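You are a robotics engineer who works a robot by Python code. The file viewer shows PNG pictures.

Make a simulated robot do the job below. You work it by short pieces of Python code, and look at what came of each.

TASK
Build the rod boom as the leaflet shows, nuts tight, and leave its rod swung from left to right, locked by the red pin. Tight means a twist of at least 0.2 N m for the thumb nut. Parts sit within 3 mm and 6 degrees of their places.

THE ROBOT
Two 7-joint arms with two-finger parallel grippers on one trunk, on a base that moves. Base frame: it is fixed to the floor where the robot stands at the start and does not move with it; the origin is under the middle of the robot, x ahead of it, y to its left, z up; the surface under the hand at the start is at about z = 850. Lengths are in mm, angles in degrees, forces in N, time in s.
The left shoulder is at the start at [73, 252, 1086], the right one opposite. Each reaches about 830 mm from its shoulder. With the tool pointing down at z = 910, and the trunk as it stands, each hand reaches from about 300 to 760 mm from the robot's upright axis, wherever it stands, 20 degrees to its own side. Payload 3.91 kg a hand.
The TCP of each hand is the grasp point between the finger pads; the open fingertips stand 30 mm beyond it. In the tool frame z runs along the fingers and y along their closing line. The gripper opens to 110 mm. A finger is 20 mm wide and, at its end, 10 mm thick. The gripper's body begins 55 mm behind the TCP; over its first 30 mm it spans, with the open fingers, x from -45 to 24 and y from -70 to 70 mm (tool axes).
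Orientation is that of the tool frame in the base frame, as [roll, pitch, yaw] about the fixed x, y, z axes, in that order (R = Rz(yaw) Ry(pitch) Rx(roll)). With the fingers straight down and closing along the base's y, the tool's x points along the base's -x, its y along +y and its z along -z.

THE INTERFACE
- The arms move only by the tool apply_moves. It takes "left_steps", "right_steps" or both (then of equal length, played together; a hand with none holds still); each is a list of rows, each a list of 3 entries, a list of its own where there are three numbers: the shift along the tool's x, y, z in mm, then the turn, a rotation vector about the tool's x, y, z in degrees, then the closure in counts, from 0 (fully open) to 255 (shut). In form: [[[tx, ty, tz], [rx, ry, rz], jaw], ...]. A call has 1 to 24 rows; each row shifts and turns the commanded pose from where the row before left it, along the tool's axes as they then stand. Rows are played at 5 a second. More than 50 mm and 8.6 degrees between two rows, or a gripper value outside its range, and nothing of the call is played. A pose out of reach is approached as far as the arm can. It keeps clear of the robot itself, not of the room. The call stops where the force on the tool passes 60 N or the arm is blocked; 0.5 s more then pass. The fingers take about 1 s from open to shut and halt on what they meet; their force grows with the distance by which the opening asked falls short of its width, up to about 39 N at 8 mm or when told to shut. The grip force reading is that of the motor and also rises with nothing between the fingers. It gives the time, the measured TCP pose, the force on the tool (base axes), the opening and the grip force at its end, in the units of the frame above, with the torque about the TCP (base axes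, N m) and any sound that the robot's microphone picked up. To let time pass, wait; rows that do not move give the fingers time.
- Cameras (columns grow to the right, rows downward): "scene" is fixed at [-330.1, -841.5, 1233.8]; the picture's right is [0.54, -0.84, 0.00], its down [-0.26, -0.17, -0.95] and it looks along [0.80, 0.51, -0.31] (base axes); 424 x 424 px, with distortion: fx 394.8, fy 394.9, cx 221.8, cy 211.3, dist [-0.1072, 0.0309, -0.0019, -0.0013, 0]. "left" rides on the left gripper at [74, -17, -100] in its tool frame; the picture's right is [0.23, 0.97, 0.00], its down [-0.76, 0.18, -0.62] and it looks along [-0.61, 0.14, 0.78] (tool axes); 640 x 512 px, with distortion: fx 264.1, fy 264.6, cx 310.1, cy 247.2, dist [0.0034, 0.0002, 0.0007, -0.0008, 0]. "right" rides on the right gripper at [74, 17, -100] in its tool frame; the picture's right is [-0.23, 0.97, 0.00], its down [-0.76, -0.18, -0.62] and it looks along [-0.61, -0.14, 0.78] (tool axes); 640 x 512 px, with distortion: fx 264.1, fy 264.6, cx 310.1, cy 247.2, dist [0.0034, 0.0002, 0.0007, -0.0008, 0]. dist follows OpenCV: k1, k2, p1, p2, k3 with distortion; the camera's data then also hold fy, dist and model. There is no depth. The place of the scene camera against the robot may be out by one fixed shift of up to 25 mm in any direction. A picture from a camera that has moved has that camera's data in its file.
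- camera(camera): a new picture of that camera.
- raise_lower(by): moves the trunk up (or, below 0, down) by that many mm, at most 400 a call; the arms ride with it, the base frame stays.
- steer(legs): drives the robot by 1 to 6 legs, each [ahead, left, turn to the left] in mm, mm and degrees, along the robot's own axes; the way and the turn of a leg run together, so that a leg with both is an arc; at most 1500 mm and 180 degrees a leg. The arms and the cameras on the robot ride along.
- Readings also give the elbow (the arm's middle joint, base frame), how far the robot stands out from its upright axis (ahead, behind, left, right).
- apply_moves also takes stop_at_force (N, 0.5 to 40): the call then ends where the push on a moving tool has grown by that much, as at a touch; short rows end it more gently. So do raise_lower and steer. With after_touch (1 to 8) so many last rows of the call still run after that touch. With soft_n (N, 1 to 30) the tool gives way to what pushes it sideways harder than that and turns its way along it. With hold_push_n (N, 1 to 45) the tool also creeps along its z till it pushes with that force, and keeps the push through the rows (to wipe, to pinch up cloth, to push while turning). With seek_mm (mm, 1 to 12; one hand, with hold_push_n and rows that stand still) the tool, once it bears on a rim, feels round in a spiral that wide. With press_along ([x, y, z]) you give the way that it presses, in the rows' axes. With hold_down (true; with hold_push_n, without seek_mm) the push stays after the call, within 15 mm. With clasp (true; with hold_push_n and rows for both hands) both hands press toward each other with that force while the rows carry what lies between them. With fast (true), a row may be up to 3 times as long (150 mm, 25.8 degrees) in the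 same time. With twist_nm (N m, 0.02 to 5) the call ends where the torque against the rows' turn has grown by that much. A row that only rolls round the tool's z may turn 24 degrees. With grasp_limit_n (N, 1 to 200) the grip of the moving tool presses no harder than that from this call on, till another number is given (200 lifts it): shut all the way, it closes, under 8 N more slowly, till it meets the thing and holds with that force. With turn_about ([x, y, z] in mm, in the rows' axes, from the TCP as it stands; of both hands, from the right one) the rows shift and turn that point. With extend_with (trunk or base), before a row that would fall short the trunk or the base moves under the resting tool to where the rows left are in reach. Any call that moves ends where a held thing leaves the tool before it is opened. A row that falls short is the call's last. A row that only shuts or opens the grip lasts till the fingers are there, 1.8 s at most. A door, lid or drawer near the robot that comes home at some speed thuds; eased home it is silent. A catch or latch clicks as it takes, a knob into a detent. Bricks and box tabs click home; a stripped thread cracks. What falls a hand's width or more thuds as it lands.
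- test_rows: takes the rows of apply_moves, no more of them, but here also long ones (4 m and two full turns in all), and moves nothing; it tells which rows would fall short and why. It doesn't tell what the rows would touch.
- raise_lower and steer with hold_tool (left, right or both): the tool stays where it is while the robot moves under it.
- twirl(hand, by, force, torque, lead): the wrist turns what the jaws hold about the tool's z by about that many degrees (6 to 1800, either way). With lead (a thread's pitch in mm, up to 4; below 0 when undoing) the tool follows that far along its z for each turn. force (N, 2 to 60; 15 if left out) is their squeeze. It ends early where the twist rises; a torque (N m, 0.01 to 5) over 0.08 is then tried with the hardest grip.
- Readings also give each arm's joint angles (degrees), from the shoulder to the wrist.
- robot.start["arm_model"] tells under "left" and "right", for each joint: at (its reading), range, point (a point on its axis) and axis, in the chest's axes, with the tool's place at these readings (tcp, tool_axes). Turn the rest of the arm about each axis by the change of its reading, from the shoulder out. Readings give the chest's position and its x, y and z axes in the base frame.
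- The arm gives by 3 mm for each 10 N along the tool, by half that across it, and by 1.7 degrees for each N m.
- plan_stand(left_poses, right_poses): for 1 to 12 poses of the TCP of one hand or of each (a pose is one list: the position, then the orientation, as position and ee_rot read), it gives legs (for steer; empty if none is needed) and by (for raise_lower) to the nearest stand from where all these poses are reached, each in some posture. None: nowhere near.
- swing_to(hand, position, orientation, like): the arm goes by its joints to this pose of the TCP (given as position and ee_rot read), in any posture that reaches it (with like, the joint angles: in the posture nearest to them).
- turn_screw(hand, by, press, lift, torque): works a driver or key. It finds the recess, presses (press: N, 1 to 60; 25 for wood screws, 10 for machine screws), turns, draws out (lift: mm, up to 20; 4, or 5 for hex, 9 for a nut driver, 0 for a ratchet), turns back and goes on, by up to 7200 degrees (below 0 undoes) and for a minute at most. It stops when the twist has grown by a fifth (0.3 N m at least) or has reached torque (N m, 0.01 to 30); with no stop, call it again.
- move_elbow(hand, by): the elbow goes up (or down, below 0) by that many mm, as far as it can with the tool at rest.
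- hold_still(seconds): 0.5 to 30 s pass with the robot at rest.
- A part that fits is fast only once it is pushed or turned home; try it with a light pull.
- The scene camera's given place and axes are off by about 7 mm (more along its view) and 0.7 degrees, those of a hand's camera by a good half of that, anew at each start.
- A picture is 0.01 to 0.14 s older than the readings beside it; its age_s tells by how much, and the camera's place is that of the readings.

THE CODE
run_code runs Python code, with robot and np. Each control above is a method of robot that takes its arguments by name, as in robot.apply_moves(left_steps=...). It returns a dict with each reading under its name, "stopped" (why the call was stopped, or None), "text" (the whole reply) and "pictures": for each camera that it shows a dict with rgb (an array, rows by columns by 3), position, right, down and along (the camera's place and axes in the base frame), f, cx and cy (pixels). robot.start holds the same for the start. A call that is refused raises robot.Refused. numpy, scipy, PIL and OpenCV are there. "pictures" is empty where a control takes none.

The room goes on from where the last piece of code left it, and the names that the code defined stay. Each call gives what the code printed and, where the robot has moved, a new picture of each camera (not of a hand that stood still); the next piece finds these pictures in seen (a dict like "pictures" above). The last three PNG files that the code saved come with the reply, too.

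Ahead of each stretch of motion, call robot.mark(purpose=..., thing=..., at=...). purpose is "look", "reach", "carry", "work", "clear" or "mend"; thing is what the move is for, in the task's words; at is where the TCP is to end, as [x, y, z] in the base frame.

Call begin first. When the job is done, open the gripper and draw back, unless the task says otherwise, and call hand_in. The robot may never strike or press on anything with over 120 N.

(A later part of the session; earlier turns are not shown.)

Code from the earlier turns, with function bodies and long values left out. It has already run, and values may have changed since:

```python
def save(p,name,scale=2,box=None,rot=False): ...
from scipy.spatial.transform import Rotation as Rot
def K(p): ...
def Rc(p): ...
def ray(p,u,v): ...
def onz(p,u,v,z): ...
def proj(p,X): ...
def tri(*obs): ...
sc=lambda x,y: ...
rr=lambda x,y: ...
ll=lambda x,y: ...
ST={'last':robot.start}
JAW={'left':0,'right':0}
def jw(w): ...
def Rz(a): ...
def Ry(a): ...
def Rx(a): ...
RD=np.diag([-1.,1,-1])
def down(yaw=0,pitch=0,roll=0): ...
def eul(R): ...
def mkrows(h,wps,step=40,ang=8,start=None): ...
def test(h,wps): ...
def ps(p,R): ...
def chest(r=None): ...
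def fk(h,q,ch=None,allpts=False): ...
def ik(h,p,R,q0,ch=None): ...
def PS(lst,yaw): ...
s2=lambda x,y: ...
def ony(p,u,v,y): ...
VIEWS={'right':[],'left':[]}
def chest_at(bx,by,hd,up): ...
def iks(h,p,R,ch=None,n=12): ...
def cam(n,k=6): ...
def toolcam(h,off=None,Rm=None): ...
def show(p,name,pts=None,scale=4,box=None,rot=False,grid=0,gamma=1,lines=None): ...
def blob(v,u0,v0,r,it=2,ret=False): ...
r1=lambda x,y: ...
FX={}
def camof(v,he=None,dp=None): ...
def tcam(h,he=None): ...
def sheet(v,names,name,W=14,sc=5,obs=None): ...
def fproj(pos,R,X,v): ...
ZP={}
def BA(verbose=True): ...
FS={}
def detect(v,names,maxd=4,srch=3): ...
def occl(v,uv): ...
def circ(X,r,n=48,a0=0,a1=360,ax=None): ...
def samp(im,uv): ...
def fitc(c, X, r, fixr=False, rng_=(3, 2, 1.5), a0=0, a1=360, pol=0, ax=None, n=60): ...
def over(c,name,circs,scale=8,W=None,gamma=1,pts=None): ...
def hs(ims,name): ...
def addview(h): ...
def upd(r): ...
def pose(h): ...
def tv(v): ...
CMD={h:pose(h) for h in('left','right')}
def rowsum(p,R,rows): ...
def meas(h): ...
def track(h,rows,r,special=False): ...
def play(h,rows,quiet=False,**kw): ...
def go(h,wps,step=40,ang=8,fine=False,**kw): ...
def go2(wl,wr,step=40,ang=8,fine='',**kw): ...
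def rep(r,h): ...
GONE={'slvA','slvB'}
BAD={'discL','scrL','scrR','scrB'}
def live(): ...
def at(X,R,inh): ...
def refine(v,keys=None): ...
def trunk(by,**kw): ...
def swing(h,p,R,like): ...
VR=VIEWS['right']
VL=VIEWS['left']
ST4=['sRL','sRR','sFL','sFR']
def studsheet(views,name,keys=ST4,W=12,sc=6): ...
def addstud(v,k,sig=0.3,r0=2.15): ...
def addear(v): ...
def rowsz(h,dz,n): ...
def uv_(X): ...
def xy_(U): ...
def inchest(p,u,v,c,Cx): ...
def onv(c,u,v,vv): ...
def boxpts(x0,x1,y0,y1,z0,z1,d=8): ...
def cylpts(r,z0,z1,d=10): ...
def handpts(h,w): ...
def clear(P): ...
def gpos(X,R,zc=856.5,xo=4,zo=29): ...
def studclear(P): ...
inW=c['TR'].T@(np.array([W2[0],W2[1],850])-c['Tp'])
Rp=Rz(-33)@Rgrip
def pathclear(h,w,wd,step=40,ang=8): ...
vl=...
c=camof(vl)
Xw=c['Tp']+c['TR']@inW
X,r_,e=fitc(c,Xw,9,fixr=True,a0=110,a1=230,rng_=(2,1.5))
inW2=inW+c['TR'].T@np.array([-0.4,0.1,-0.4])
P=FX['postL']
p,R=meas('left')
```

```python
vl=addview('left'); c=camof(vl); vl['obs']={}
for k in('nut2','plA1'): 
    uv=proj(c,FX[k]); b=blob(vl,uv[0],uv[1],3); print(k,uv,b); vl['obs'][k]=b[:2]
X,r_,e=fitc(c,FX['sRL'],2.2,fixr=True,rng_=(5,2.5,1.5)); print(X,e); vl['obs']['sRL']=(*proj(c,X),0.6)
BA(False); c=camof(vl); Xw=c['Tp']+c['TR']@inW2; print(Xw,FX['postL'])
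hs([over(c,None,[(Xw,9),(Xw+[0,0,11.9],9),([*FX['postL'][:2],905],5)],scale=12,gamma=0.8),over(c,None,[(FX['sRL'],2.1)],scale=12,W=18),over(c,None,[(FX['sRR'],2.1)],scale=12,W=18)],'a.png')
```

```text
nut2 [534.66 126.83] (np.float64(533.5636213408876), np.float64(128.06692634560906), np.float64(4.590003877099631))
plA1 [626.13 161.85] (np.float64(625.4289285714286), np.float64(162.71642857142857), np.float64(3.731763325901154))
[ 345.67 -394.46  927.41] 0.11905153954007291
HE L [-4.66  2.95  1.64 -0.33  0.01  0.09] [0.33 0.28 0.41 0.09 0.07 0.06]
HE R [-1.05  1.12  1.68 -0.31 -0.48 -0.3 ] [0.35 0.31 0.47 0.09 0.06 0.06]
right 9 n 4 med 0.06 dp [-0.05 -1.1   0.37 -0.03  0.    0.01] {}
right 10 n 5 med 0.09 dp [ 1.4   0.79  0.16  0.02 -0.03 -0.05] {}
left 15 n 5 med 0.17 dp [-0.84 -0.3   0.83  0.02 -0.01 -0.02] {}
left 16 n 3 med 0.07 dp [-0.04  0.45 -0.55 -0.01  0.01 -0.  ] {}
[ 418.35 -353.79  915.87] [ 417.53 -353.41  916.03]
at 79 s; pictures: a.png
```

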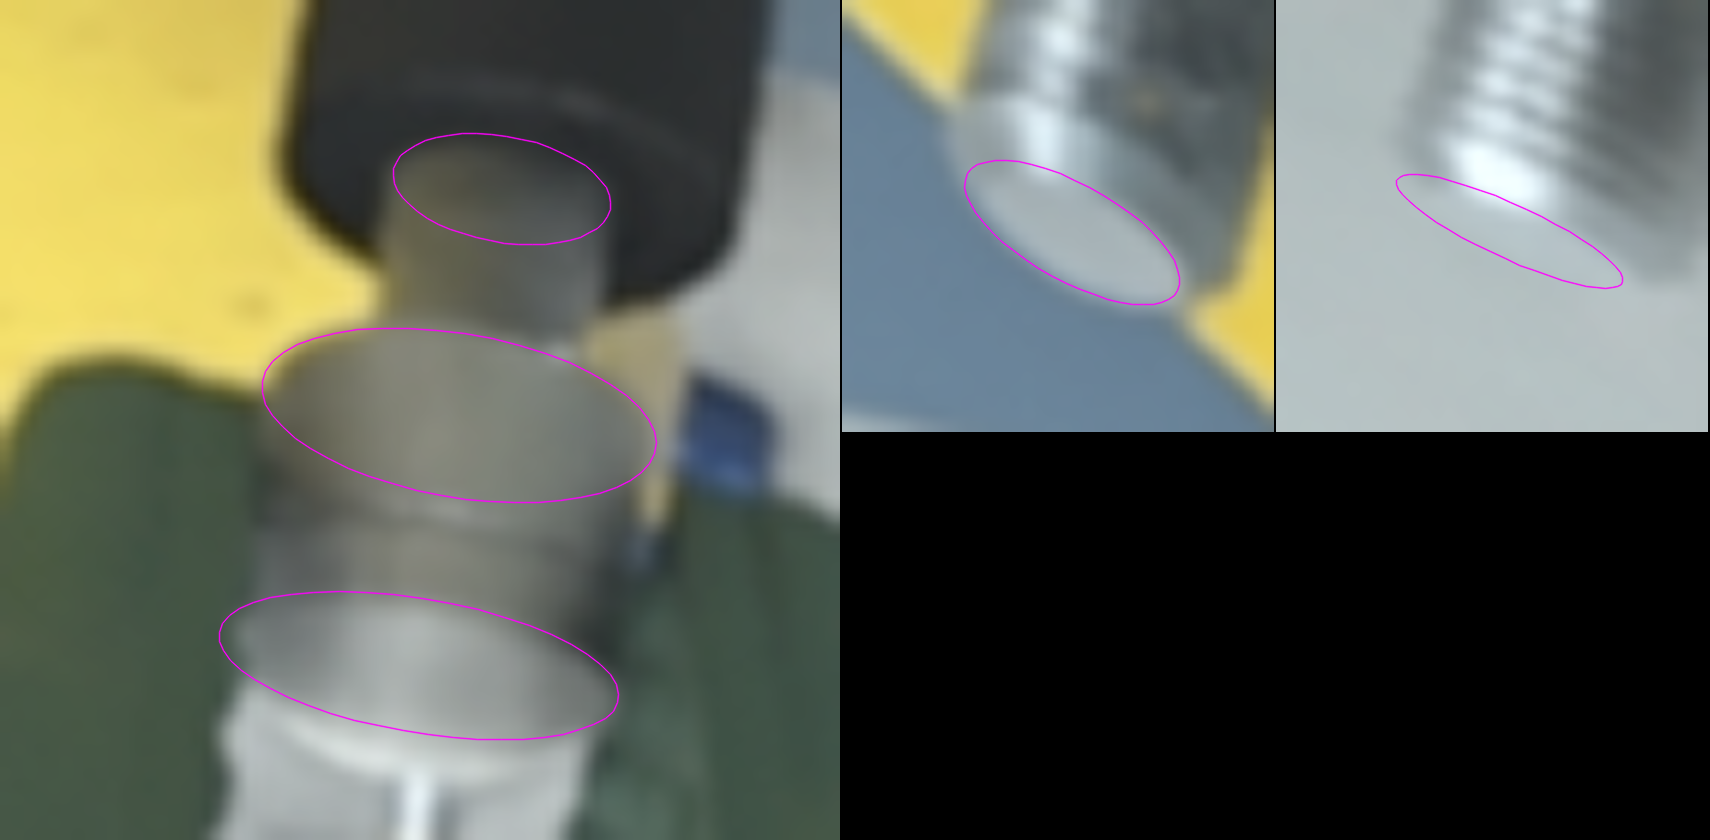

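```python
p,R=pose('left')
r=go('left',[(p+[-1.0,0.5,0.8],R)],fine=True)
dn=meas('left')[1].T@np.array([0,0,-1.])
r=play('left',rowsz('left',0,3),hold_push_n=16,seek_mm=3,press_along=[float(x) for x in dn])
p,R=meas('left'); print('cap bottom',p+R@inW2,FX['postL'])
v=cam('left'); show(v,'a.png',None,8,(270,130,350,230),gamma=0.8);
```

```text
left t 79.1 pos [401.7, -349.7, 949.2] rpy* [  0.1 -42.  -12.1] F [-0.1, 0.2, 0.0] M [0.01, 0.0, -0.01] w 16.7 g 38.9 stop None q [114, 22, -105, 135, -139, 98, -65]
   > left joints allow a turn about the tool's z of: [150.0, -260.0]
left t 81.9 pos [400.2, -349.4, 939.6] rpy* [  0.1 -43.3 -12.1] F [-1.9, 1.2, 0.2] M [0.01, 0.09, -0.02] w 16.7 g 38.6 stop stopped in row 3 (left hand): it sank and bears again, or is held from two sides; the commanded pose is now the measured one q [113, 22, -106, 135, -142, 98, -64]
   > left joints allow a turn about the tool's z of: [150.0, -270.0]
   > the left tool went since the first touch: [-0.6, -0.2, -1.2]
   > heard: snap
   > stopped in row 3 (left hand): it sank and bears again, or is held from two sides; the commanded pose is now the measured one
cap bottom [ 417.89 -353.11  908.44] [ 417.53 -353.41  916.03]
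at 82 s; pictures: scene, left, a.png
```

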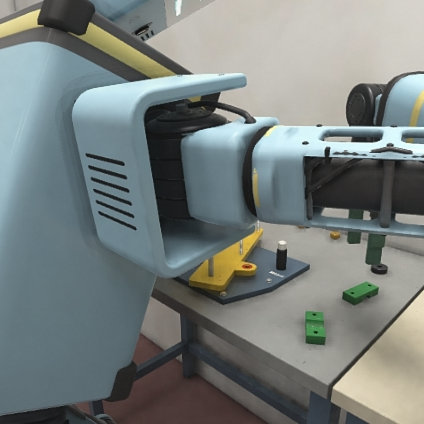

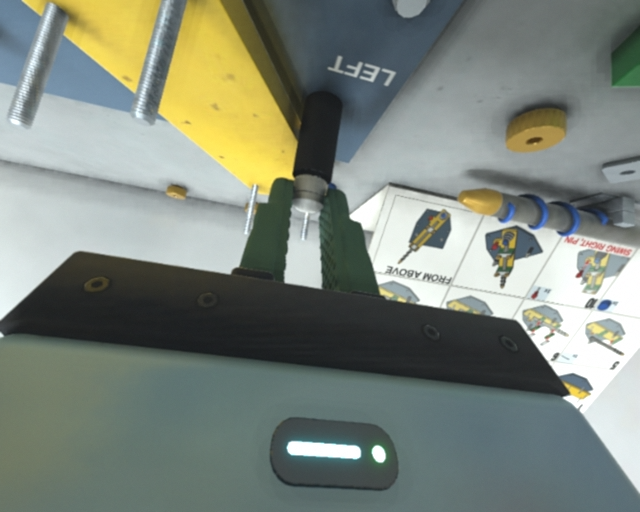

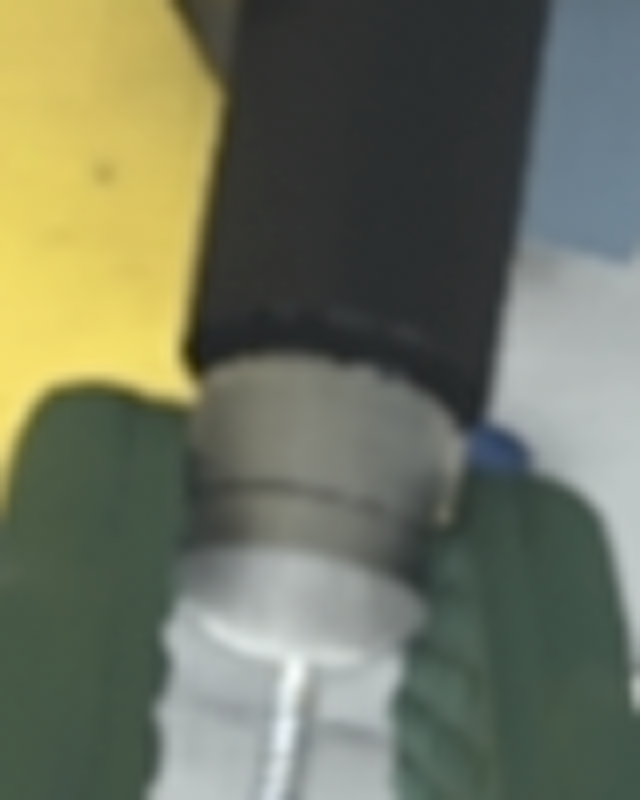

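```python
def rowsw(h,d,n):
    t=meas(h)[1].T@np.array(d,float)/n; return [[[float(x) for x in t],[0,0,0],int(JAW[h])] for i in range(n)]
r=play('left',rowsw('left',[0,0,0.8],2)+rowsz('left',0,3))
if r['left_ft_force'][2]>-2 and 'pop' not in r['text']: r=play('left',rowsw('left',[0,0,0.6],2)+rowsz('left',0,3))
```

```text
left t 82.9 pos [400.2, -349.4, 939.6] rpy* [  0.1 -43.3 -12.1] F [-2.5, 0.9, 0.2] M [0.05, 0.1, 0.0] w 16.7 g 38.2 stop None q [113, 22, -106, 135, -142, 98, -64]
   > left joints allow a turn about the tool's z of: [150.0, -270.0]
left t 84.0 pos [400.3, -349.4, 939.7] rpy* [  0.1 -43.2 -12.2] F [-3.7, 1.1, -2.9] M [0.04, 0.09, 0.02] w 16.7 g 38.4 stop None q [113, 22, -106, 135, -142, 98, -64]
   > left joints allow a turn about the tool's z of: [150.0, -270.0]
at 84 s; pictures: scene
```

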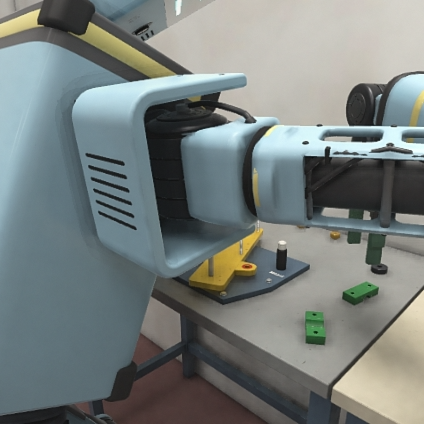

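```python
robot.mark(purpose='clear',thing='white cap',at=[385,-340,1030])
rows=rowsw('left',[0,0,-0.6],1); rows[0][2]=int(jw(24)); JAW['left']=jw(36); rows+=rowsz('left',0,2)+rowsz('left',-25,2)
r=play('left',rows)
r=trunk(75)
def two(a,b):
    A,B=FX[a],FX[b]; d=A-B; return (A+B)/2,np.degrees(np.arctan2(d[1],d[0])),np.linalg.norm(d[:2])
cA,hA,dA=two('lowA1','lowA2'); cB,hB,dB=two('lowB1','lowB2'); print(cA,hA,dA,cB,hB,dB)
for h,c_,y in(('left',cA,hA-90),('right',cB,hB-90)):
    for z in(950,883):
        print(h,ik(h,np.array([c_[0],c_[1],z]),down(y),np.array(ST['last'][h+'_joint angles']) if h=='right' else np.array([110,70,-95,115,-90,85,-160.])))
    test(h,[([c_[0],c_[1],950],down(y)),([c_[0],c_[1],883],None)])
```

```text
left t 85.8 pos [384.5, -345.4, 959.7] rpy* [ -0.  -43.2 -12.1] F [0.7, 0.3, 0.1] M [0.01, 0.01, 0.01] w 36.1 g 0.0 stop None q [118, 20, -106, 139, -137, 100, -60]
   > left joints allow a turn about the tool's z of: [150.0, -250.0]
left t 87.3 pos [383.1, -347.1, 1031.5] rpy* [ -0.3 -43.3 -11.7] F [0.1, 0.1, 0.5] M [0.03, 0.02, 0.01] w 36.1 g 0.1 stop None q [105, 22, -109, 132, -139, 93, -64]
right t 87.3 pos [254.8, -720.8, 1093.1] rpy* [ -0.3   0.2 -55. ] F [-0.2, 0.5, -0.1] M [0.01, 0.03, -0.01] w 69.5 g 0.1 stop None q [78, 70, -55, 128, 92, -105, 99]
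[-10.2, -326.6, 1247.1] [-496.0, 18.0]
[460.1  -37.61 865.28] 54.57295520873616 51.73094680027594 [ 214.66 -667.82  863.42] 22.48216564251704 51.990062517951856
left (array([  97.62,   69.93, -103.39,  110.51,  -97.52,   74.44, -161.67]), np.float64(0.0005221698357930587))
left (array([  90.48,   66.4 , -106.17,  105.39, -102.17,   65.96, -161.21]), np.float64(0.0008985803779464593))
every row is in reach
right (array([ 58.92,  69.02, -65.57, 136.85,  68.56, -89.46, 120.25]), np.float64(0.0019029998211311067))
right (array([ 51.81,  66.27, -69.76, 130.78,  58.65, -82.69, 118.54]), np.float64(0.002419649653104014))
every row is in reach
at 87 s; pictures: scene, right, left
```

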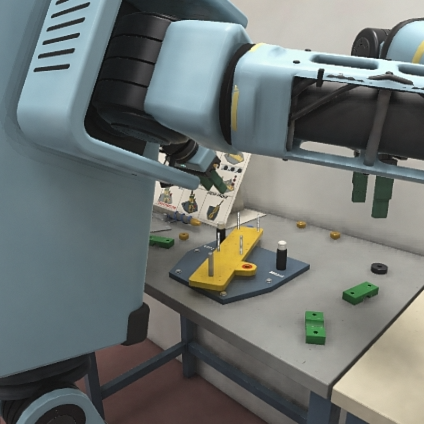

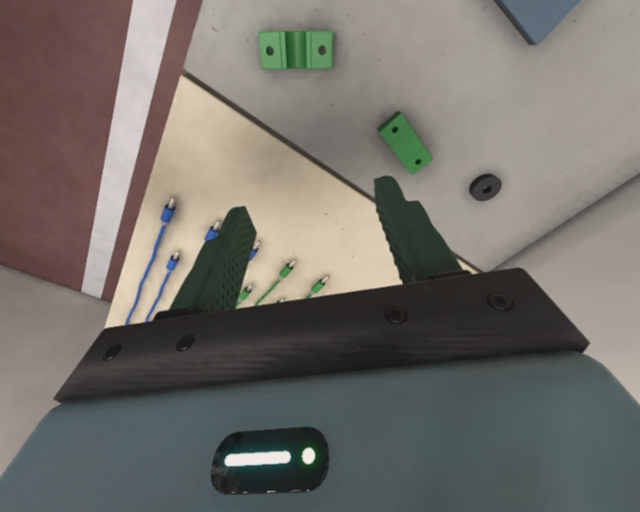

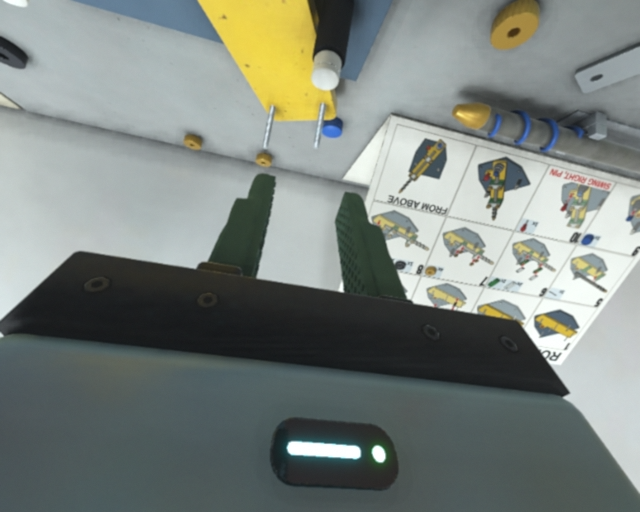

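```python
GONE|={'postL','postR'}
vl=addview('left'); vr=addview('right')
vl['obs']=detect(vl,['nut2','plA1','nut4','blue']); refine(vl)
vr['obs']=detect(vr,['lowB1','lowB2','upB1','upB2','discS']); refine(vr)
def rect(X,hd,a,b,n=12):
    e=np.array([np.cos(np.radians(hd)),np.sin(np.radians(hd)),0]); f=np.array([-e[1],e[0],0]); X=np.array(X,float)
    return np.array([X+e*a+f*b,X-e*a+f*b,X-e*a-f*b,X+e*a-f*b,X+e*a+f*b])
c=camof(VR[10]); print([onz(c,u,v,863.4) for u,v in((240.5,29.5),(335.5,28.5),(334.5,75),(244.5,76.5))])
RA=down(hA-90); RB=down(hB-90)
wl=[([430,-150,1000],down(-25,12),jw(70)),([cA[0],cA[1],935],RA,jw(98))]
wr=[([cB[0]+6,cB[1]-10,975],RB,jw(95)),([cB[0],cB[1],935],RB,jw(98),20)]
pathclear('left',wl,98)
robot.mark(purpose='reach',thing='lower clamp halves',at=[cA[0],cA[1],884])
r=go2(wl,wr,step=35,ang=6)
vl=addview('left'); vr=addview('right')
for v in(vl,vr): v['obs']=detect(v,[k for k in live() if k not in ST4+['ear','discS']]); refine(v)
BA(False); print(vl['obs'].keys(),vr['obs'].keys())
cA,hA,dA=two('lowA1','lowA2'); cB,hB,dB=two('lowB1','lowB2'); print(cA,hA,dA,cB,hB,dB)
ims=[]
for v,c_,h_ in((vl,cA,hA),(vr,cB,hB)):
    c=camof(v); uv=proj(c,c_); ims.append(show(c,None,None,5,(uv[0]-70,uv[1]-45,uv[0]+70,uv[1]+45),lines=[proj(c,rect(c_,h_,38,15)),proj(c,rect([*c_[:2],850],h_,38,15))]))
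hs(ims,'a.png')
```

```text
[array([ 177.07, -667.76,  863.4 ]), array([ 242.56, -640.98,  863.4 ]), array([ 254.12, -667.57,  863.4 ]), array([ 186.43, -695.79,  863.4 ])]
min wall/leaflet/table/studs/tip z [265.01 115.79  80.    89.   905.  ]
left t 89.9 pos [463.3, -36.6, 938.3] rpy* [ -0.1  -0.1 -35.5] F [-0.5, -1.0, -0.2] M [-0.02, 0.01, 0.0] w 98.0 g 0.0 stop None q [108, 67, -119, 109, -95, 68, -162]
   > left joints allow a turn about the tool's z of: [10.0, -330.0]
right t 89.9 pos [215.8, -665.6, 936.2] rpy* [  0.2   0.1 -67.7] F [0.3, 0.2, 0.0] M [-0.02, -0.01, 0.02] w 97.8 g 0.0 stop None q [57, 68, -66, 135, 66, -88, 120]
   > right joints allow a turn about the tool's z of: [50.0, -290.0]
HE L [-4.6   3.07  1.51 -0.3  -0.02  0.09] [0.32 0.28 0.39 0.09 0.06 0.05]
HE R [-1.03  1.29  1.46 -0.27 -0.54 -0.33] [0.35 0.3  0.45 0.09 0.06 0.05]
right 11 n 5 med 0.09 dp [-0.54  1.25 -1.37  0.04  0.06  0.02] {}
right 12 n 2 med 0.11 dp [ 1.44  0.28 -0.33  0.   -0.02  0.  ] {}
left 17 n 2 med 1.63 dp [ 0.3   0.98 -0.32  0.06  0.01  0.02] {'nut4': 1.1, 'blue': 2.2}
left 18 n 5 med 0.08 dp [-0.22 -0.13  0.24 -0.01  0.01 -0.01] {}
dict_keys(['lowA1', 'lowA2', 'upA1', 'plA2', 'nut2']) dict_keys(['lowB1', 'lowB2'])
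[460.07 -37.6  865.04] 54.52209717810955 51.84029640754668 [ 214.25 -668.05  863.83] 22.413102451806363 52.066567927925306
at 90 s; pictures: scene, right, left, a.png
```

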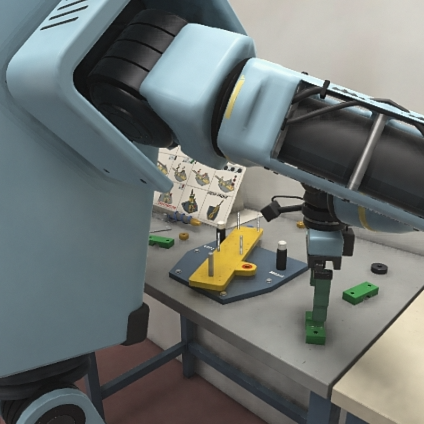

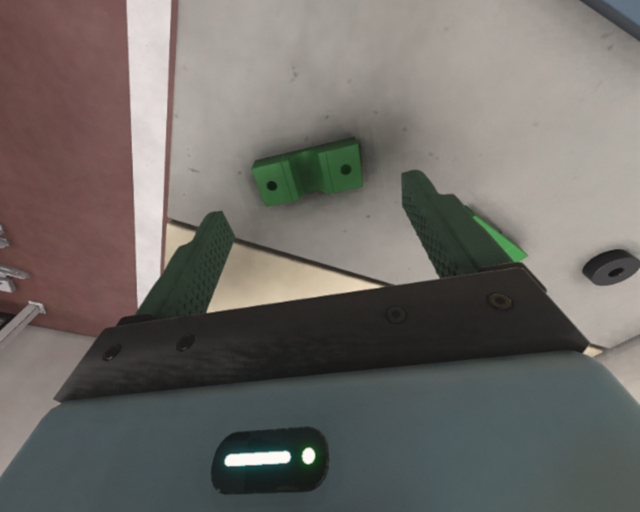

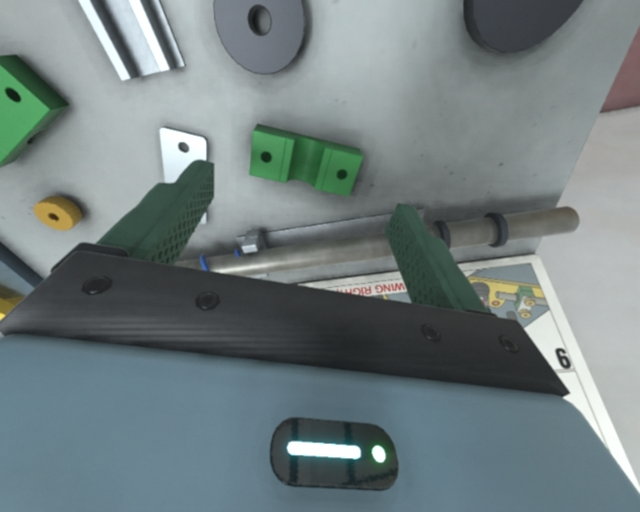

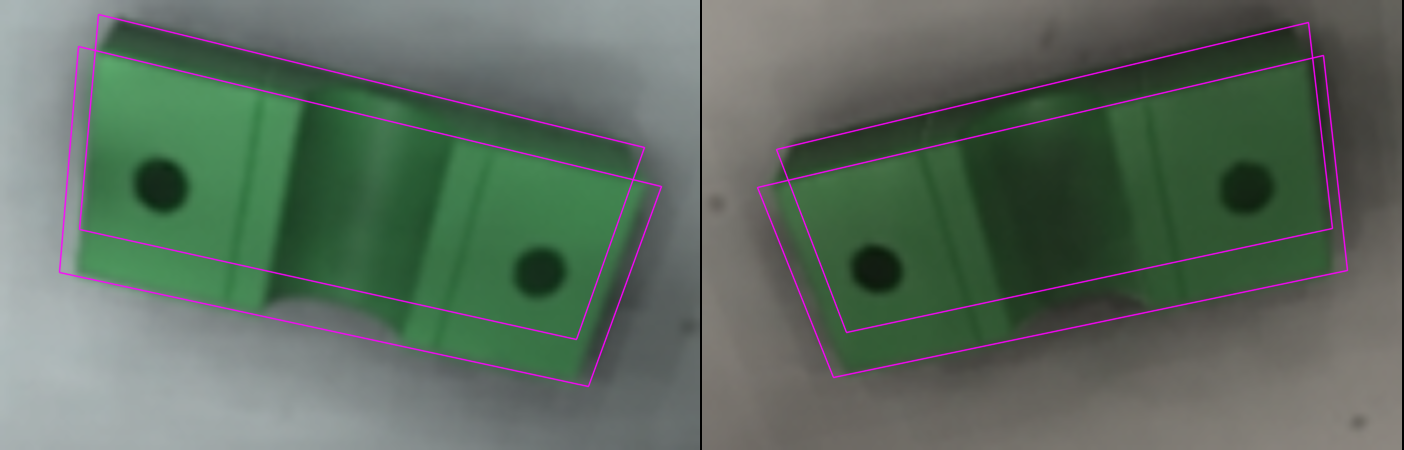

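```python
VL[17]['obs'].pop('blue',None); BAD.add('blue')
def blend(h,a=0.5):
    p,R=pose(h); pc,Rc_=CMD[h]; CMD[h]=(pc+a*(p-pc),Rot.from_rotvec(a*Rot.from_matrix(R@Rc_.T).as_rotvec()).as_matrix()@Rc_)
blend('left');blend('right')
RA=down(hA-90); RB=down(hB-90)
r=go2([([cA[0],cA[1],900],RA,jw(90),18),([cA[0],cA[1],883.5],None,jw(86),9),(None,None,jw(58))],[([cB[0],cB[1],900],RB,jw(90),18),([cB[0],cB[1],883.5],None,jw(86),9),(None,None,jw(58))])
vl=addview('left'); vr=addview('right'); GONE|={'lowA1','lowA2','lowB1','lowB2'}
def holes_inhand(v,z0,r0=3.75,name=None,x0=0,pol=1):
    c=tv(v); H=[]
    for s in(-1,1):
        uv=proj(c,[x0,26*s,z0]); b=blob(v,uv[0],uv[1],r0*1.7,3); X=onz(c,b[0],b[1],z0) if b else np.array([x0,26*s,z0])
        X,r_,e=fitc(c,X,r0,pol=pol,rng_=(3,1.5)); H.append(proj(c,X))
    sp=lambda z:np.linalg.norm(onz(c,*H[0],z)-onz(c,*H[1],z))
    z=z0+(52-sp(z0))/(sp(z0+1)-sp(z0))
    A,B=onz(c,*H[0],z0),onz(c,*H[1],z0); print(v['hand'],'holes',A,B,'spacing',round(sp(z0),2),'z for 52:',round(z,2),'r',round(r_,2),'yaw',round(np.degrees(np.arctan2(B[0]-A[0],B[1]-A[1])),2))
    return A,B,over(c,name,[(A,r_),(B,r_)],scale=5,gamma=0.7)
vl['obs']=detect(vl,['upA1','plA2','nut2']); refine(vl); BA(False)
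A1,A2,i1=holes_inhand(vl,pose('left')[0][2]-864.6); B1,B2,i2=holes_inhand(vr,pose('right')[0][2]-864.6); hs([i1,i2],'a.png')
```

```text
left t 91.6 pos [460.6, -36.4, 884.7] rpy* [  0.1   0.2 -35.3] F [0.2, 0.1, 0.3] M [0.02, 0.0, -0.01] w 70.9 g 39.2 stop None q [103, 64, -122, 105, -98, 60, -160]
   > left joints allow a turn about the tool's z of: [10.0, -330.0]
right t 91.6 pos [215.0, -667.7, 885.1] rpy* [  0.1   0.1 -67.7] F [-0.1, -0.9, 3.7] M [-0.01, 0.03, 0.0] w 70.6 g 39.5 stop None q [52, 66, -70, 131, 59, -83, 119]
   > right joints allow a turn about the tool's z of: [80.0, -300.0]
HE L [-4.64  3.06  1.38 -0.27 -0.01  0.08] [0.32 0.27 0.4  0.09 0.06 0.05]
HE R [-0.98  1.29  1.36 -0.27 -0.53 -0.34] [0.35 0.3  0.45 0.09 0.06 0.05]
right 12 n 2 med 0.11 dp [ 1.44  0.24 -0.31  0.   -0.01  0.  ] {}
left 18 n 5 med 0.08 dp [-0.37 -0.25  0.32 -0.01  0.01 -0.01] {}
left 19 n 1 med 0.07 dp [ 0.93  0.45 -0.17  0.   -0.01  0.01] {}
left holes [  0.25 -25.82  19.97] [ 0.18 26.18 19.97] spacing 52.01 z for 52: 19.96 r 3.53 yaw -0.07
right holes [  0.89 -26.17  20.79] [ 1.02 25.92 20.79] spacing 52.09 z for 52: 20.58 r 3.61 yaw 0.15
at 92 s; pictures: scene, right, left, a.png
```

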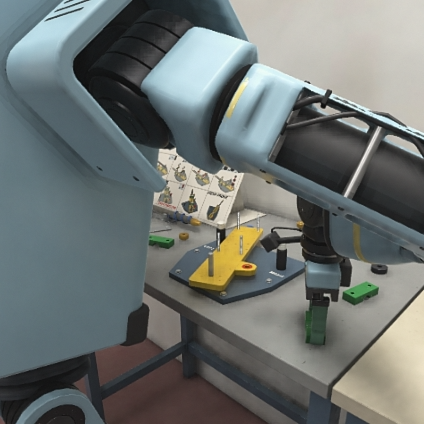

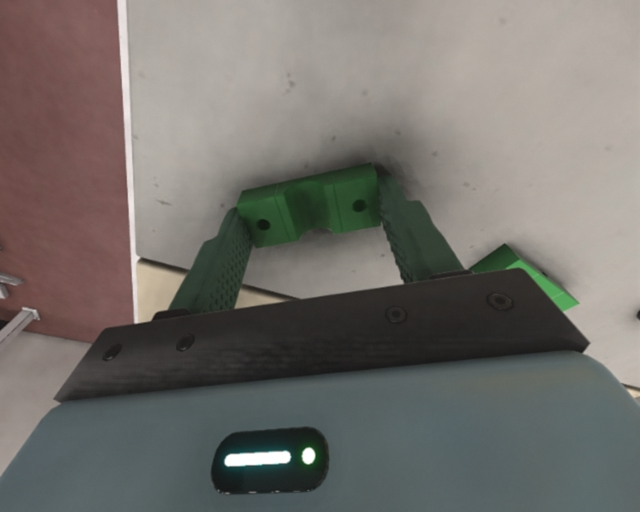

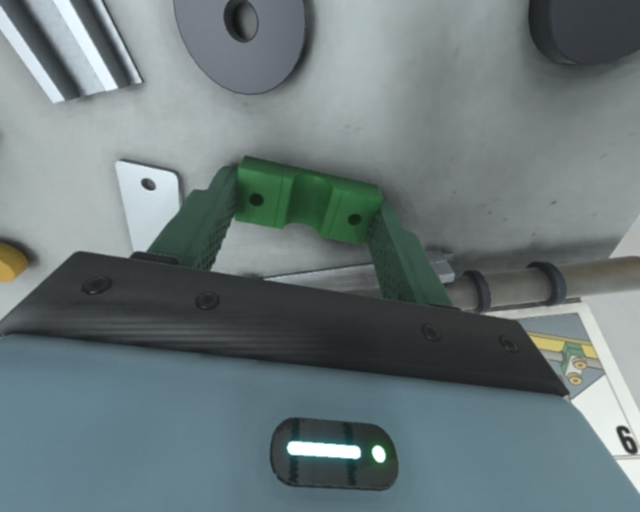

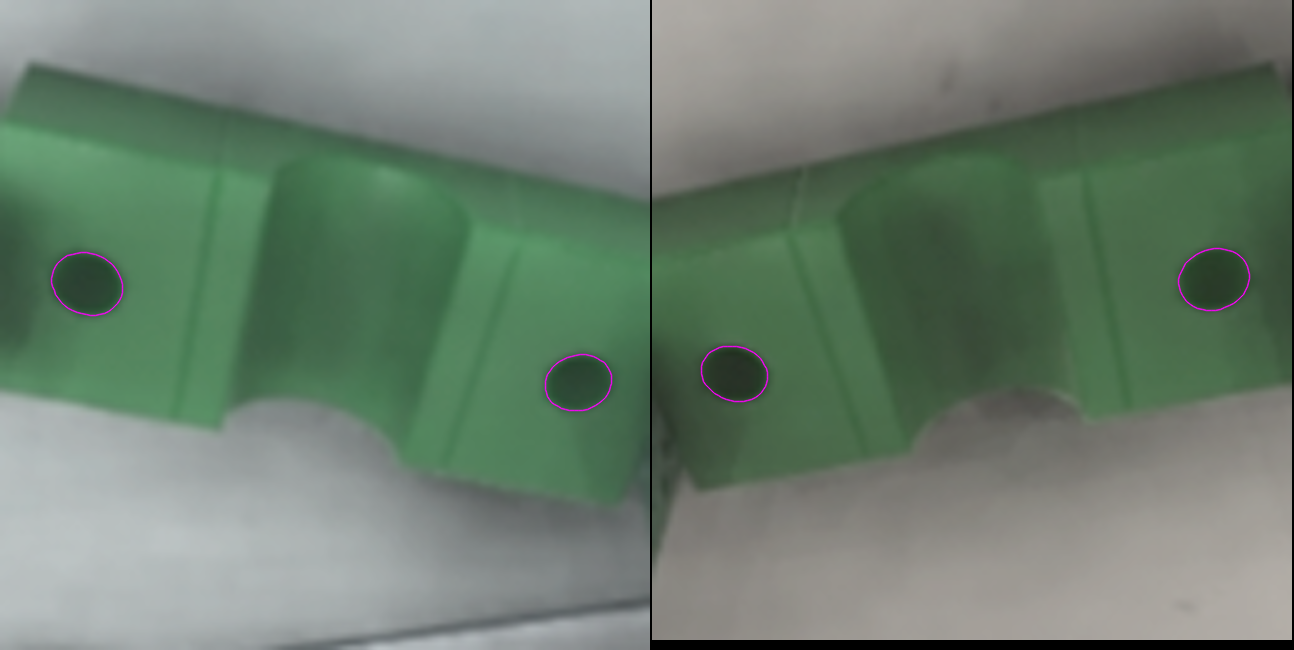

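```python
inA=(A1+A2)/2+[0,0,14.6]; inB=(B1+B2)/2+[0,0,14.6]
ZP['sFL']=ZP['sFR']=(927.3,0.3); FX['sFL'][2]=FX['sFR'][2]=927.3
cR,hR,dR=two('sRL','sRR'); cF,hF,dF=two('sFL','sFR'); hArm=np.degrees(np.arctan2(*(cF-cR)[[1,0]])); print(cR,hR,dR,cF,hF,dF,hArm)
RP=down(hArm); hv=at(cR+[0,0,42],RP,inB)
pl,pr=CMD['left'][0],CMD['right'][0]
wl=[(pl+[0,0,25],None,None,15),(pl+[-5,-30,80],down(-25),None,30),([450,-160,1005],down(5))]
wr=[(pr+[0,0,25],None,None,15),(pr+[25,10,85],down(-55),None,30),(hv+[-15,-50,12],down(0)),(hv,RP,None,20)]
test('left',wl);test('right',wr+[(hv-[0,0,90],None)]); pathclear('right',wr,72)
robot.mark(purpose='carry',thing='lower clamp half',at=list(hv))
r=go2(wl,wr)
vl=addview('left'); vr=addview('right')
for v in(vl,vr): v['obs']=detect(v,[k for k in live() if k not in ST4+['ear','discS']]); refine(v)
show(vr,'a.png',None,2.5,(0,0,640,300),grid=20);
```

```text
[ 350.52 -418.77  927.6 ] 103.07675871944802 51.99113724679621 [ 496.88 -384.74  927.3 ] 102.87827696369504 52.62152084677347 13.090653614111627
every row is in reach
every row is in reach
min wall/leaflet/table/studs/tip z [290.82 241.73  41.45  68.   866.48]
left t 95.1 pos [448.2, -159.4, 1003.0] rpy* [ 0.1 -0.3  4.5] F [1.1, 0.8, 0.5] M [0.0, -0.02, -0.01] w 70.9 g 39.0 stop None q [113, 53, -114, 114, -89, 74, -103]
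   > left joints allow a turn about the tool's z of: [60.0, -270.0]
right t 95.1 pos [350.9, -418.1, 1005.7] rpy* [-0.2 -0.2 13. ] F [-0.9, 0.2, -0.2] M [0.0, -0.02, -0.01] w 70.6 g 38.7 stop None q [86, 17, -82, 107, 77, -98, 64]
   > right joints allow a turn about the tool's z of: [110.0, -230.0]
at 95 s; pictures: scene, right, left, a.png
```

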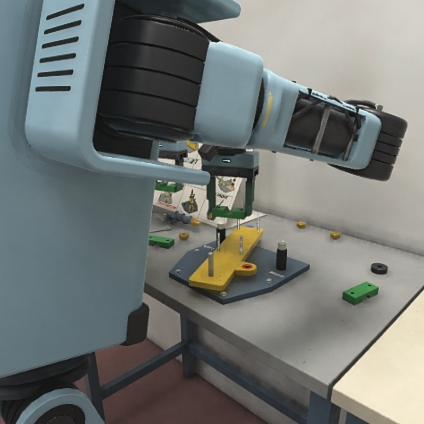

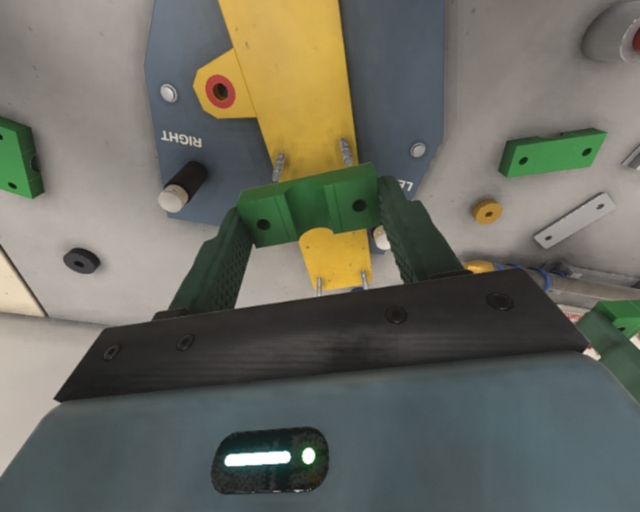

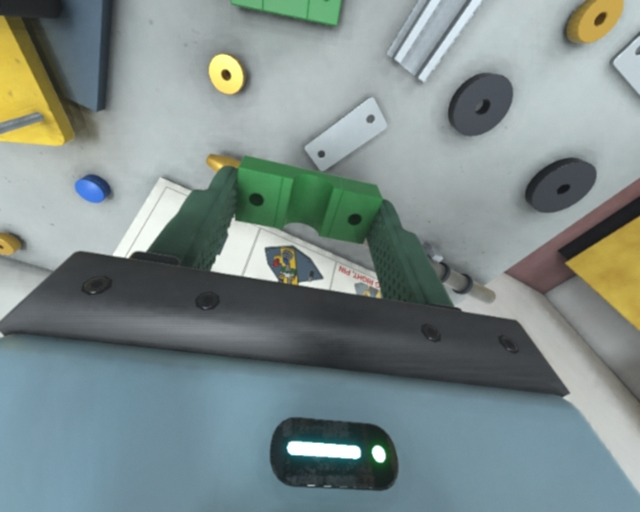

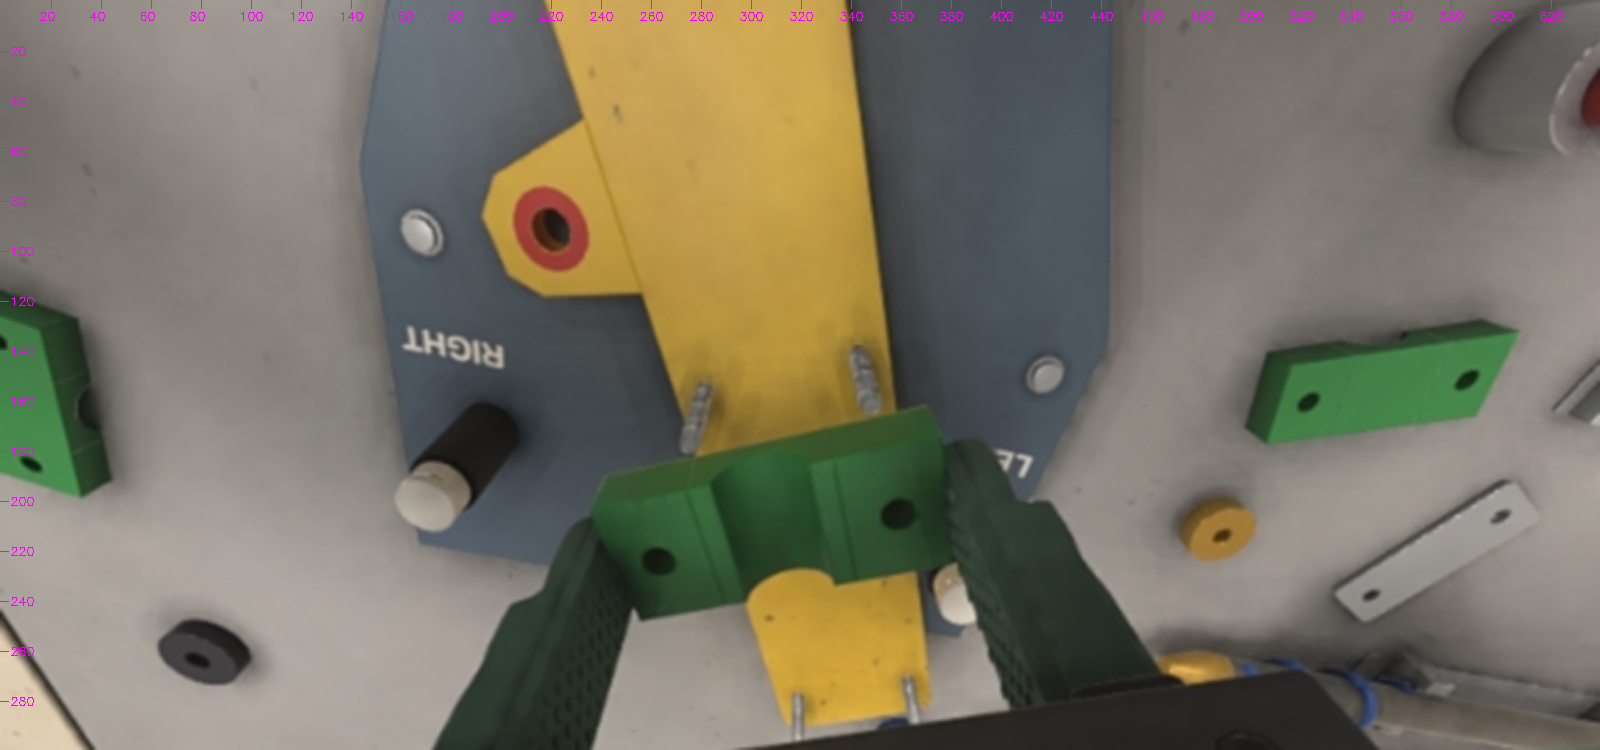

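```python
print(addear(vr)); BA(False); print(vr['obs'].keys())
def studover(v,keys,name=None,scale=12,zb=882,off=(0,0,0)):
    c=camof(v); return [over(c,None,[(FX[k]+off,2.1),(FX[k]+off-[0,0,1],3),(np.array([*FX[k][:2],zb])+off,3)],scale=scale,gamma=0.8) for k in keys]
hs(studover(vr,['sRR','sRL']),'a.png')
c=camof(vr); print([c['TR'].T@(FX[k]-c['Tp']) for k in('sRR','sRL')])
```

```text
(array([ 308.97, -485.6 ,  882.84]), np.float64(10.764034991184399), 0.007101519231726634)
HE L [-4.52  3.05  1.2  -0.29 -0.01  0.08] [0.32 0.27 0.39 0.09 0.06 0.05]
HE R [-0.97  1.32  1.19 -0.25 -0.54 -0.36] [0.34 0.29 0.44 0.08 0.06 0.05]
right 14 n 7 med 0.08 dp [ 0.2   0.18  0.16 -0.05  0.01  0.07] {}
left 19 n 1 med 0.07 dp [ 0.89  0.39 -0.13  0.   -0.    0.01] {}
left 20 n 2 med 0.05 dp [ 0.38  0.08  0.04  0.   -0.01 -0.  ] {}
dict_keys(['upA1', 'upA2', 'upB1', 'plA1', 'plA2', 'nut2', 'ear'])
[array([  1.37, -25.89,  78.12]), array([ 1.52, 26.09, 77.84])]
at 95 s; pictures: a.png
```

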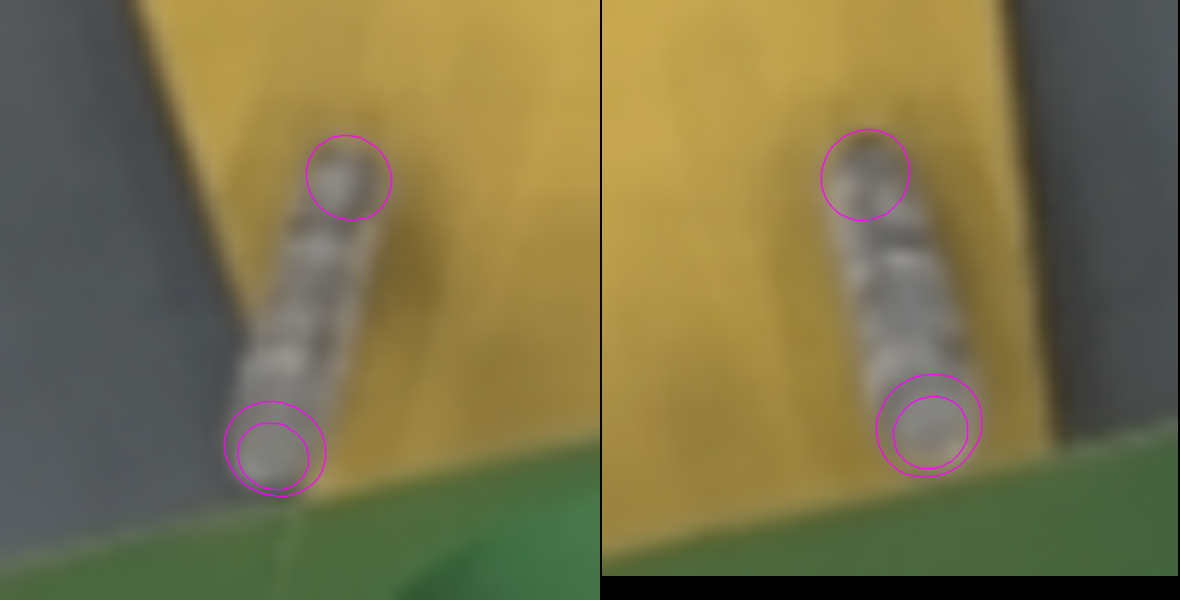

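```python
def look(h,extra=(),ear=True,skip=()):
    v=addview(h); v['obs']=detect(v,[k for k in live() if k not in ST4+['ear','discS'] and k not in skip]); refine(v)
    if ear:
        uv=proj(camof(v),FX['ear'])
        if 25<uv[0]<615 and 25<uv[1]<280 and not occl(v,uv): addear(v)
    import io,contextlib
    with contextlib.redirect_stdout(io.StringIO()): BA(False)
    c=camof(v); e={k:round(float(np.linalg.norm(proj(c,FX[k])-np.array(o[:2]))),2) for k,o in v['obs'].items()}
    print('look',h,len(VIEWS[h])-1,e,'dp',v.get('dp')); return v
def pairtarget(a,b,A,B):
    c_,hd,_=two(a,b); yaw=hd-90-np.degrees(np.arctan2(B[0]-A[0],B[1]-A[1])); return c_,down(yaw)
cR,RP=pairtarget('sRL','sRR',B1,B2)
r=go('right',[(at(cR+[0,0,6],RP,inB),RP,None,12)],fine=True)
vr=look('right'); c=camof(vr); print([c['TR'].T@(FX[k]-c['Tp']) for k in('sRR','sRL')],B1,B2)
hs(studover(vr,['sRR','sRL'],scale=10),'a.png')
```

```text
right t 96.3 pos [350.5, -419.1, 968.6] rpy* [ 0.5 -0.1 13. ] F [-0.4, 0.5, -0.8] M [0.03, 0.01, 0.0] w 70.6 g 38.9 stop None q [83, 17, -84, 106, 73, -95, 62]
   > right joints allow a turn about the tool's z of: [120.0, -230.0]
look right 15 {'upA1': 0.1, 'upA2': 0.13, 'plA2': 0.02, 'nut2': 0.24, 'ear': 0.05} dp [ 0.91 -0.68  1.29  0.02 -0.03 -0.09]
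[array([  0.66, -25.5 ,  41.6 ]), array([ 0.84, 26.5 , 41.89])] [  0.89 -26.17  20.79] [ 1.02 25.92 20.79]
at 96 s; pictures: scene, right, a.png
```

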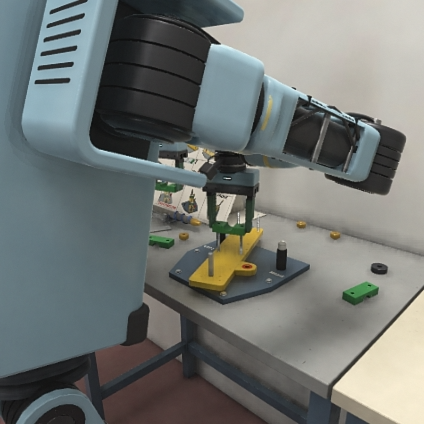

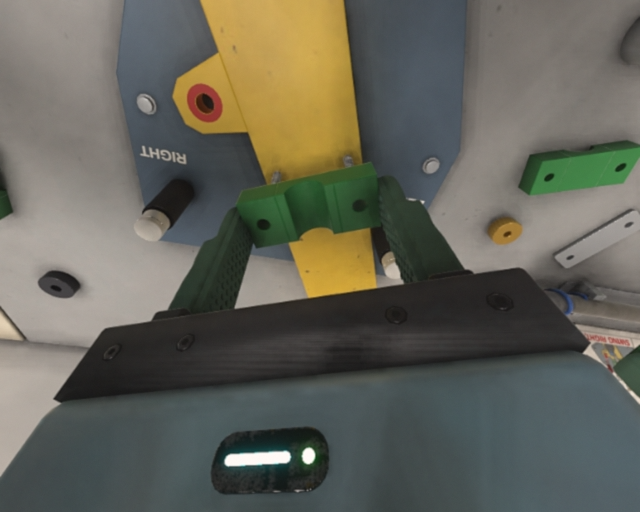

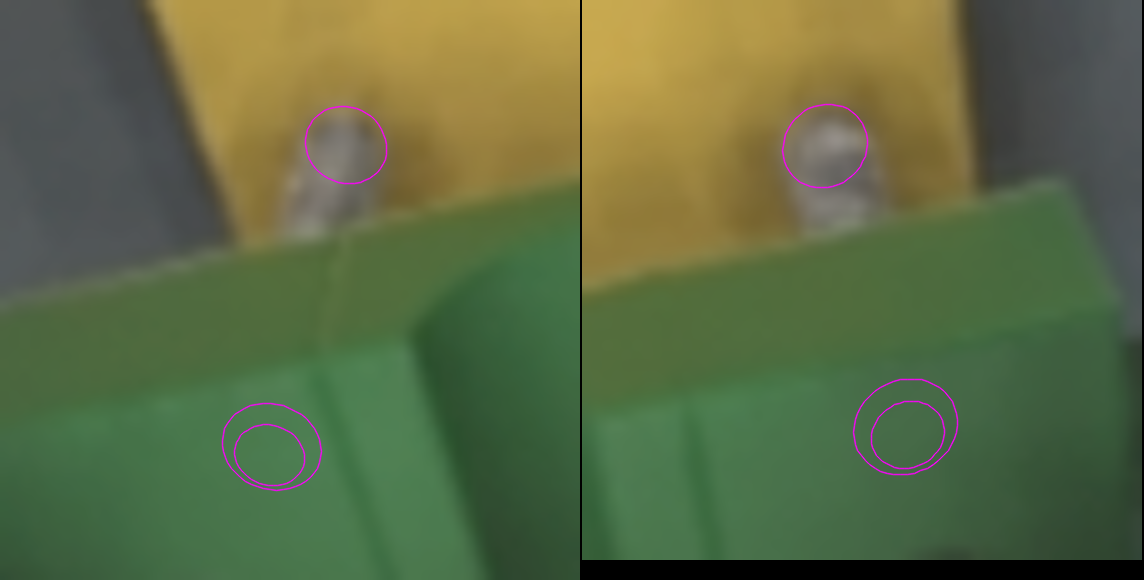

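```python
cR,RP=pairtarget('sRL','sRR',B1,B2)
robot.mark(purpose='carry',thing='lower clamp half',at=list(at([*cR[:2],883],RP,inB)))
r=go('right',[(at(cR+[0,0,2],RP,inB),RP,None,4),(at(cR-[0,0,6],RP,inB),None,None,3),(at([*cR[:2],879],RP,inB),None,None,5)],fine=True,stop_at_force=8)
print('bottom z',r['right_position'][2]-inB[2])
```

```text
right t 99.8 pos [351.6, -416.4, 918.9] rpy* [-0.2  0.2 13.4] F [0.3, 0.7, 1.0] M [0.07, -0.03, -0.03] w 70.6 g 38.6 stop stopped in row 14 (right hand): the force on the tool changed by as much as was asked; the commanded pose now lies on the row's line, as far along as the tool got q [79, 16, -87, 102, 68, -91, 60]
   > right joints allow a turn about the tool's z of: [130.0, -230.0]
   > stopped in row 14 (right hand): the force on the tool changed by as much as was asked; the commanded pose now lies on the row's line, as far along as the tool got
bottom z 883.5084426747636
at 100 s; pictures: scene, right
```

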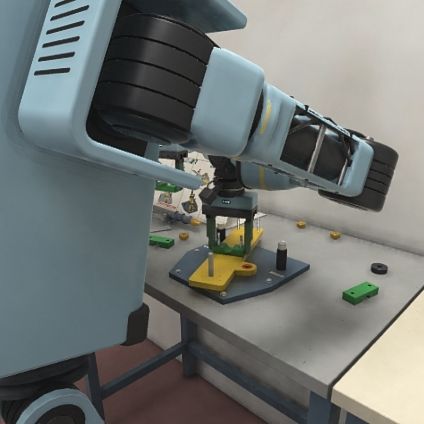

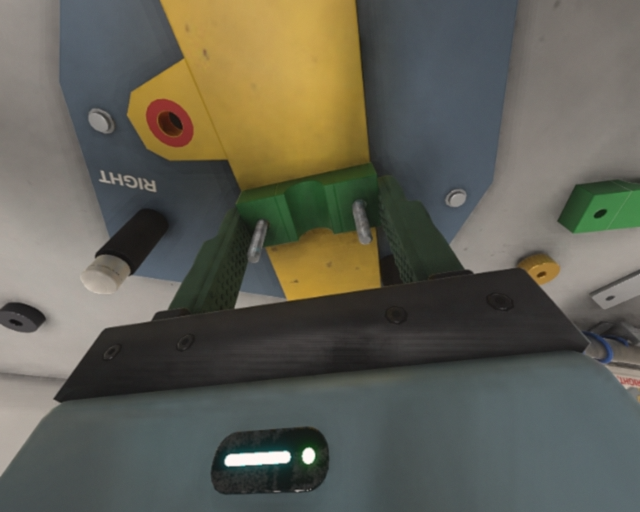

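```python
vr=look('right',ear=False); c=camof(vr); print('ear now',fitc(c,FX['ear'],10.85,rng_=(3,1.5)),FX['ear'])
cU,hU,_=two('upB1','upB2'); print(cU,hU)
pr=CMD['right'][0]; RU=down(hU-90 if hU>0 else hU+90); print(eul(RU@RD.T))
wr=[(None,None,jw(84)),(None,None,jw(92)),(pr+[0,0,55],None,None,25),(pr+[5,-90,95],down(25)),([cU[0],cU[1]+10,1000],RU,jw(98))]
cF,RF=pairtarget('sFL','sFR',A1,A2); hv=at(cF+[0,0,42],RF,inA)
test('right',wr[2:]+[([cU[0],cU[1],884],None)]); test('left',[(hv,RF),(hv-[0,0,90],None)])
robot.mark(purpose='clear',thing='lower clamp half',at=[cU[0],cU[1]+10,1000])
r=go('right',wr)
robot.mark(purpose='carry',thing='lower clamp half',at=list(hv))
r=go('left',[(hv+[-5,35,8],RF),(hv,None,None,18)])
vl=look('left'); hs(studover(vl,['sFR','sFL']),'a.png')
```

```text
look right 16 {'upA2': 0.04} dp [ 0.38 -0.05  0.16  0.   -0.   -0.01]
ear now (array([ 309.16, -485.81,  883.  ]), np.float64(10.826716069046714), 0.055863382935779735) [ 309.21 -485.69  883.  ]
[ 369.29 -705.56  864.6 ] -24.24310258930196
[ 0.    0.   65.76]
every row is in reach
every row is in reach
right t 103.8 pos [368.2, -699.8, 998.9] rpy* [-0.3  0.  65.7] F [-1.0, 0.6, 0.3] M [-0.04, -0.01, -0.02] w 97.9 g 0.0 stop None q [87, 54, -80, 106, 81, -90, -27]
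   > right joints allow a turn about the tool's z of: [200.0, -140.0]
left t 105.9 pos [494.4, -386.7, 1001.8] rpy* [-0.1  0.  13.8] F [-0.4, 0.2, -0.7] M [-0.01, -0.01, 0.0] w 70.9 g 39.7 stop None q [107, 14, -106, 80, -82, 76, -90]
   > left joints allow a turn about the tool's z of: [80.0, -280.0]
look left 21 {'upA1': 0.06, 'upA2': 0.15, 'plA1': 0.12, 'plA2': 0.25, 'nut2': 0.07, 'nut4': 0.25} dp [-0.09 -0.97  1.86 -0.01 -0.03  0.04]
at 106 s; pictures: scene, right, left, a.png
```

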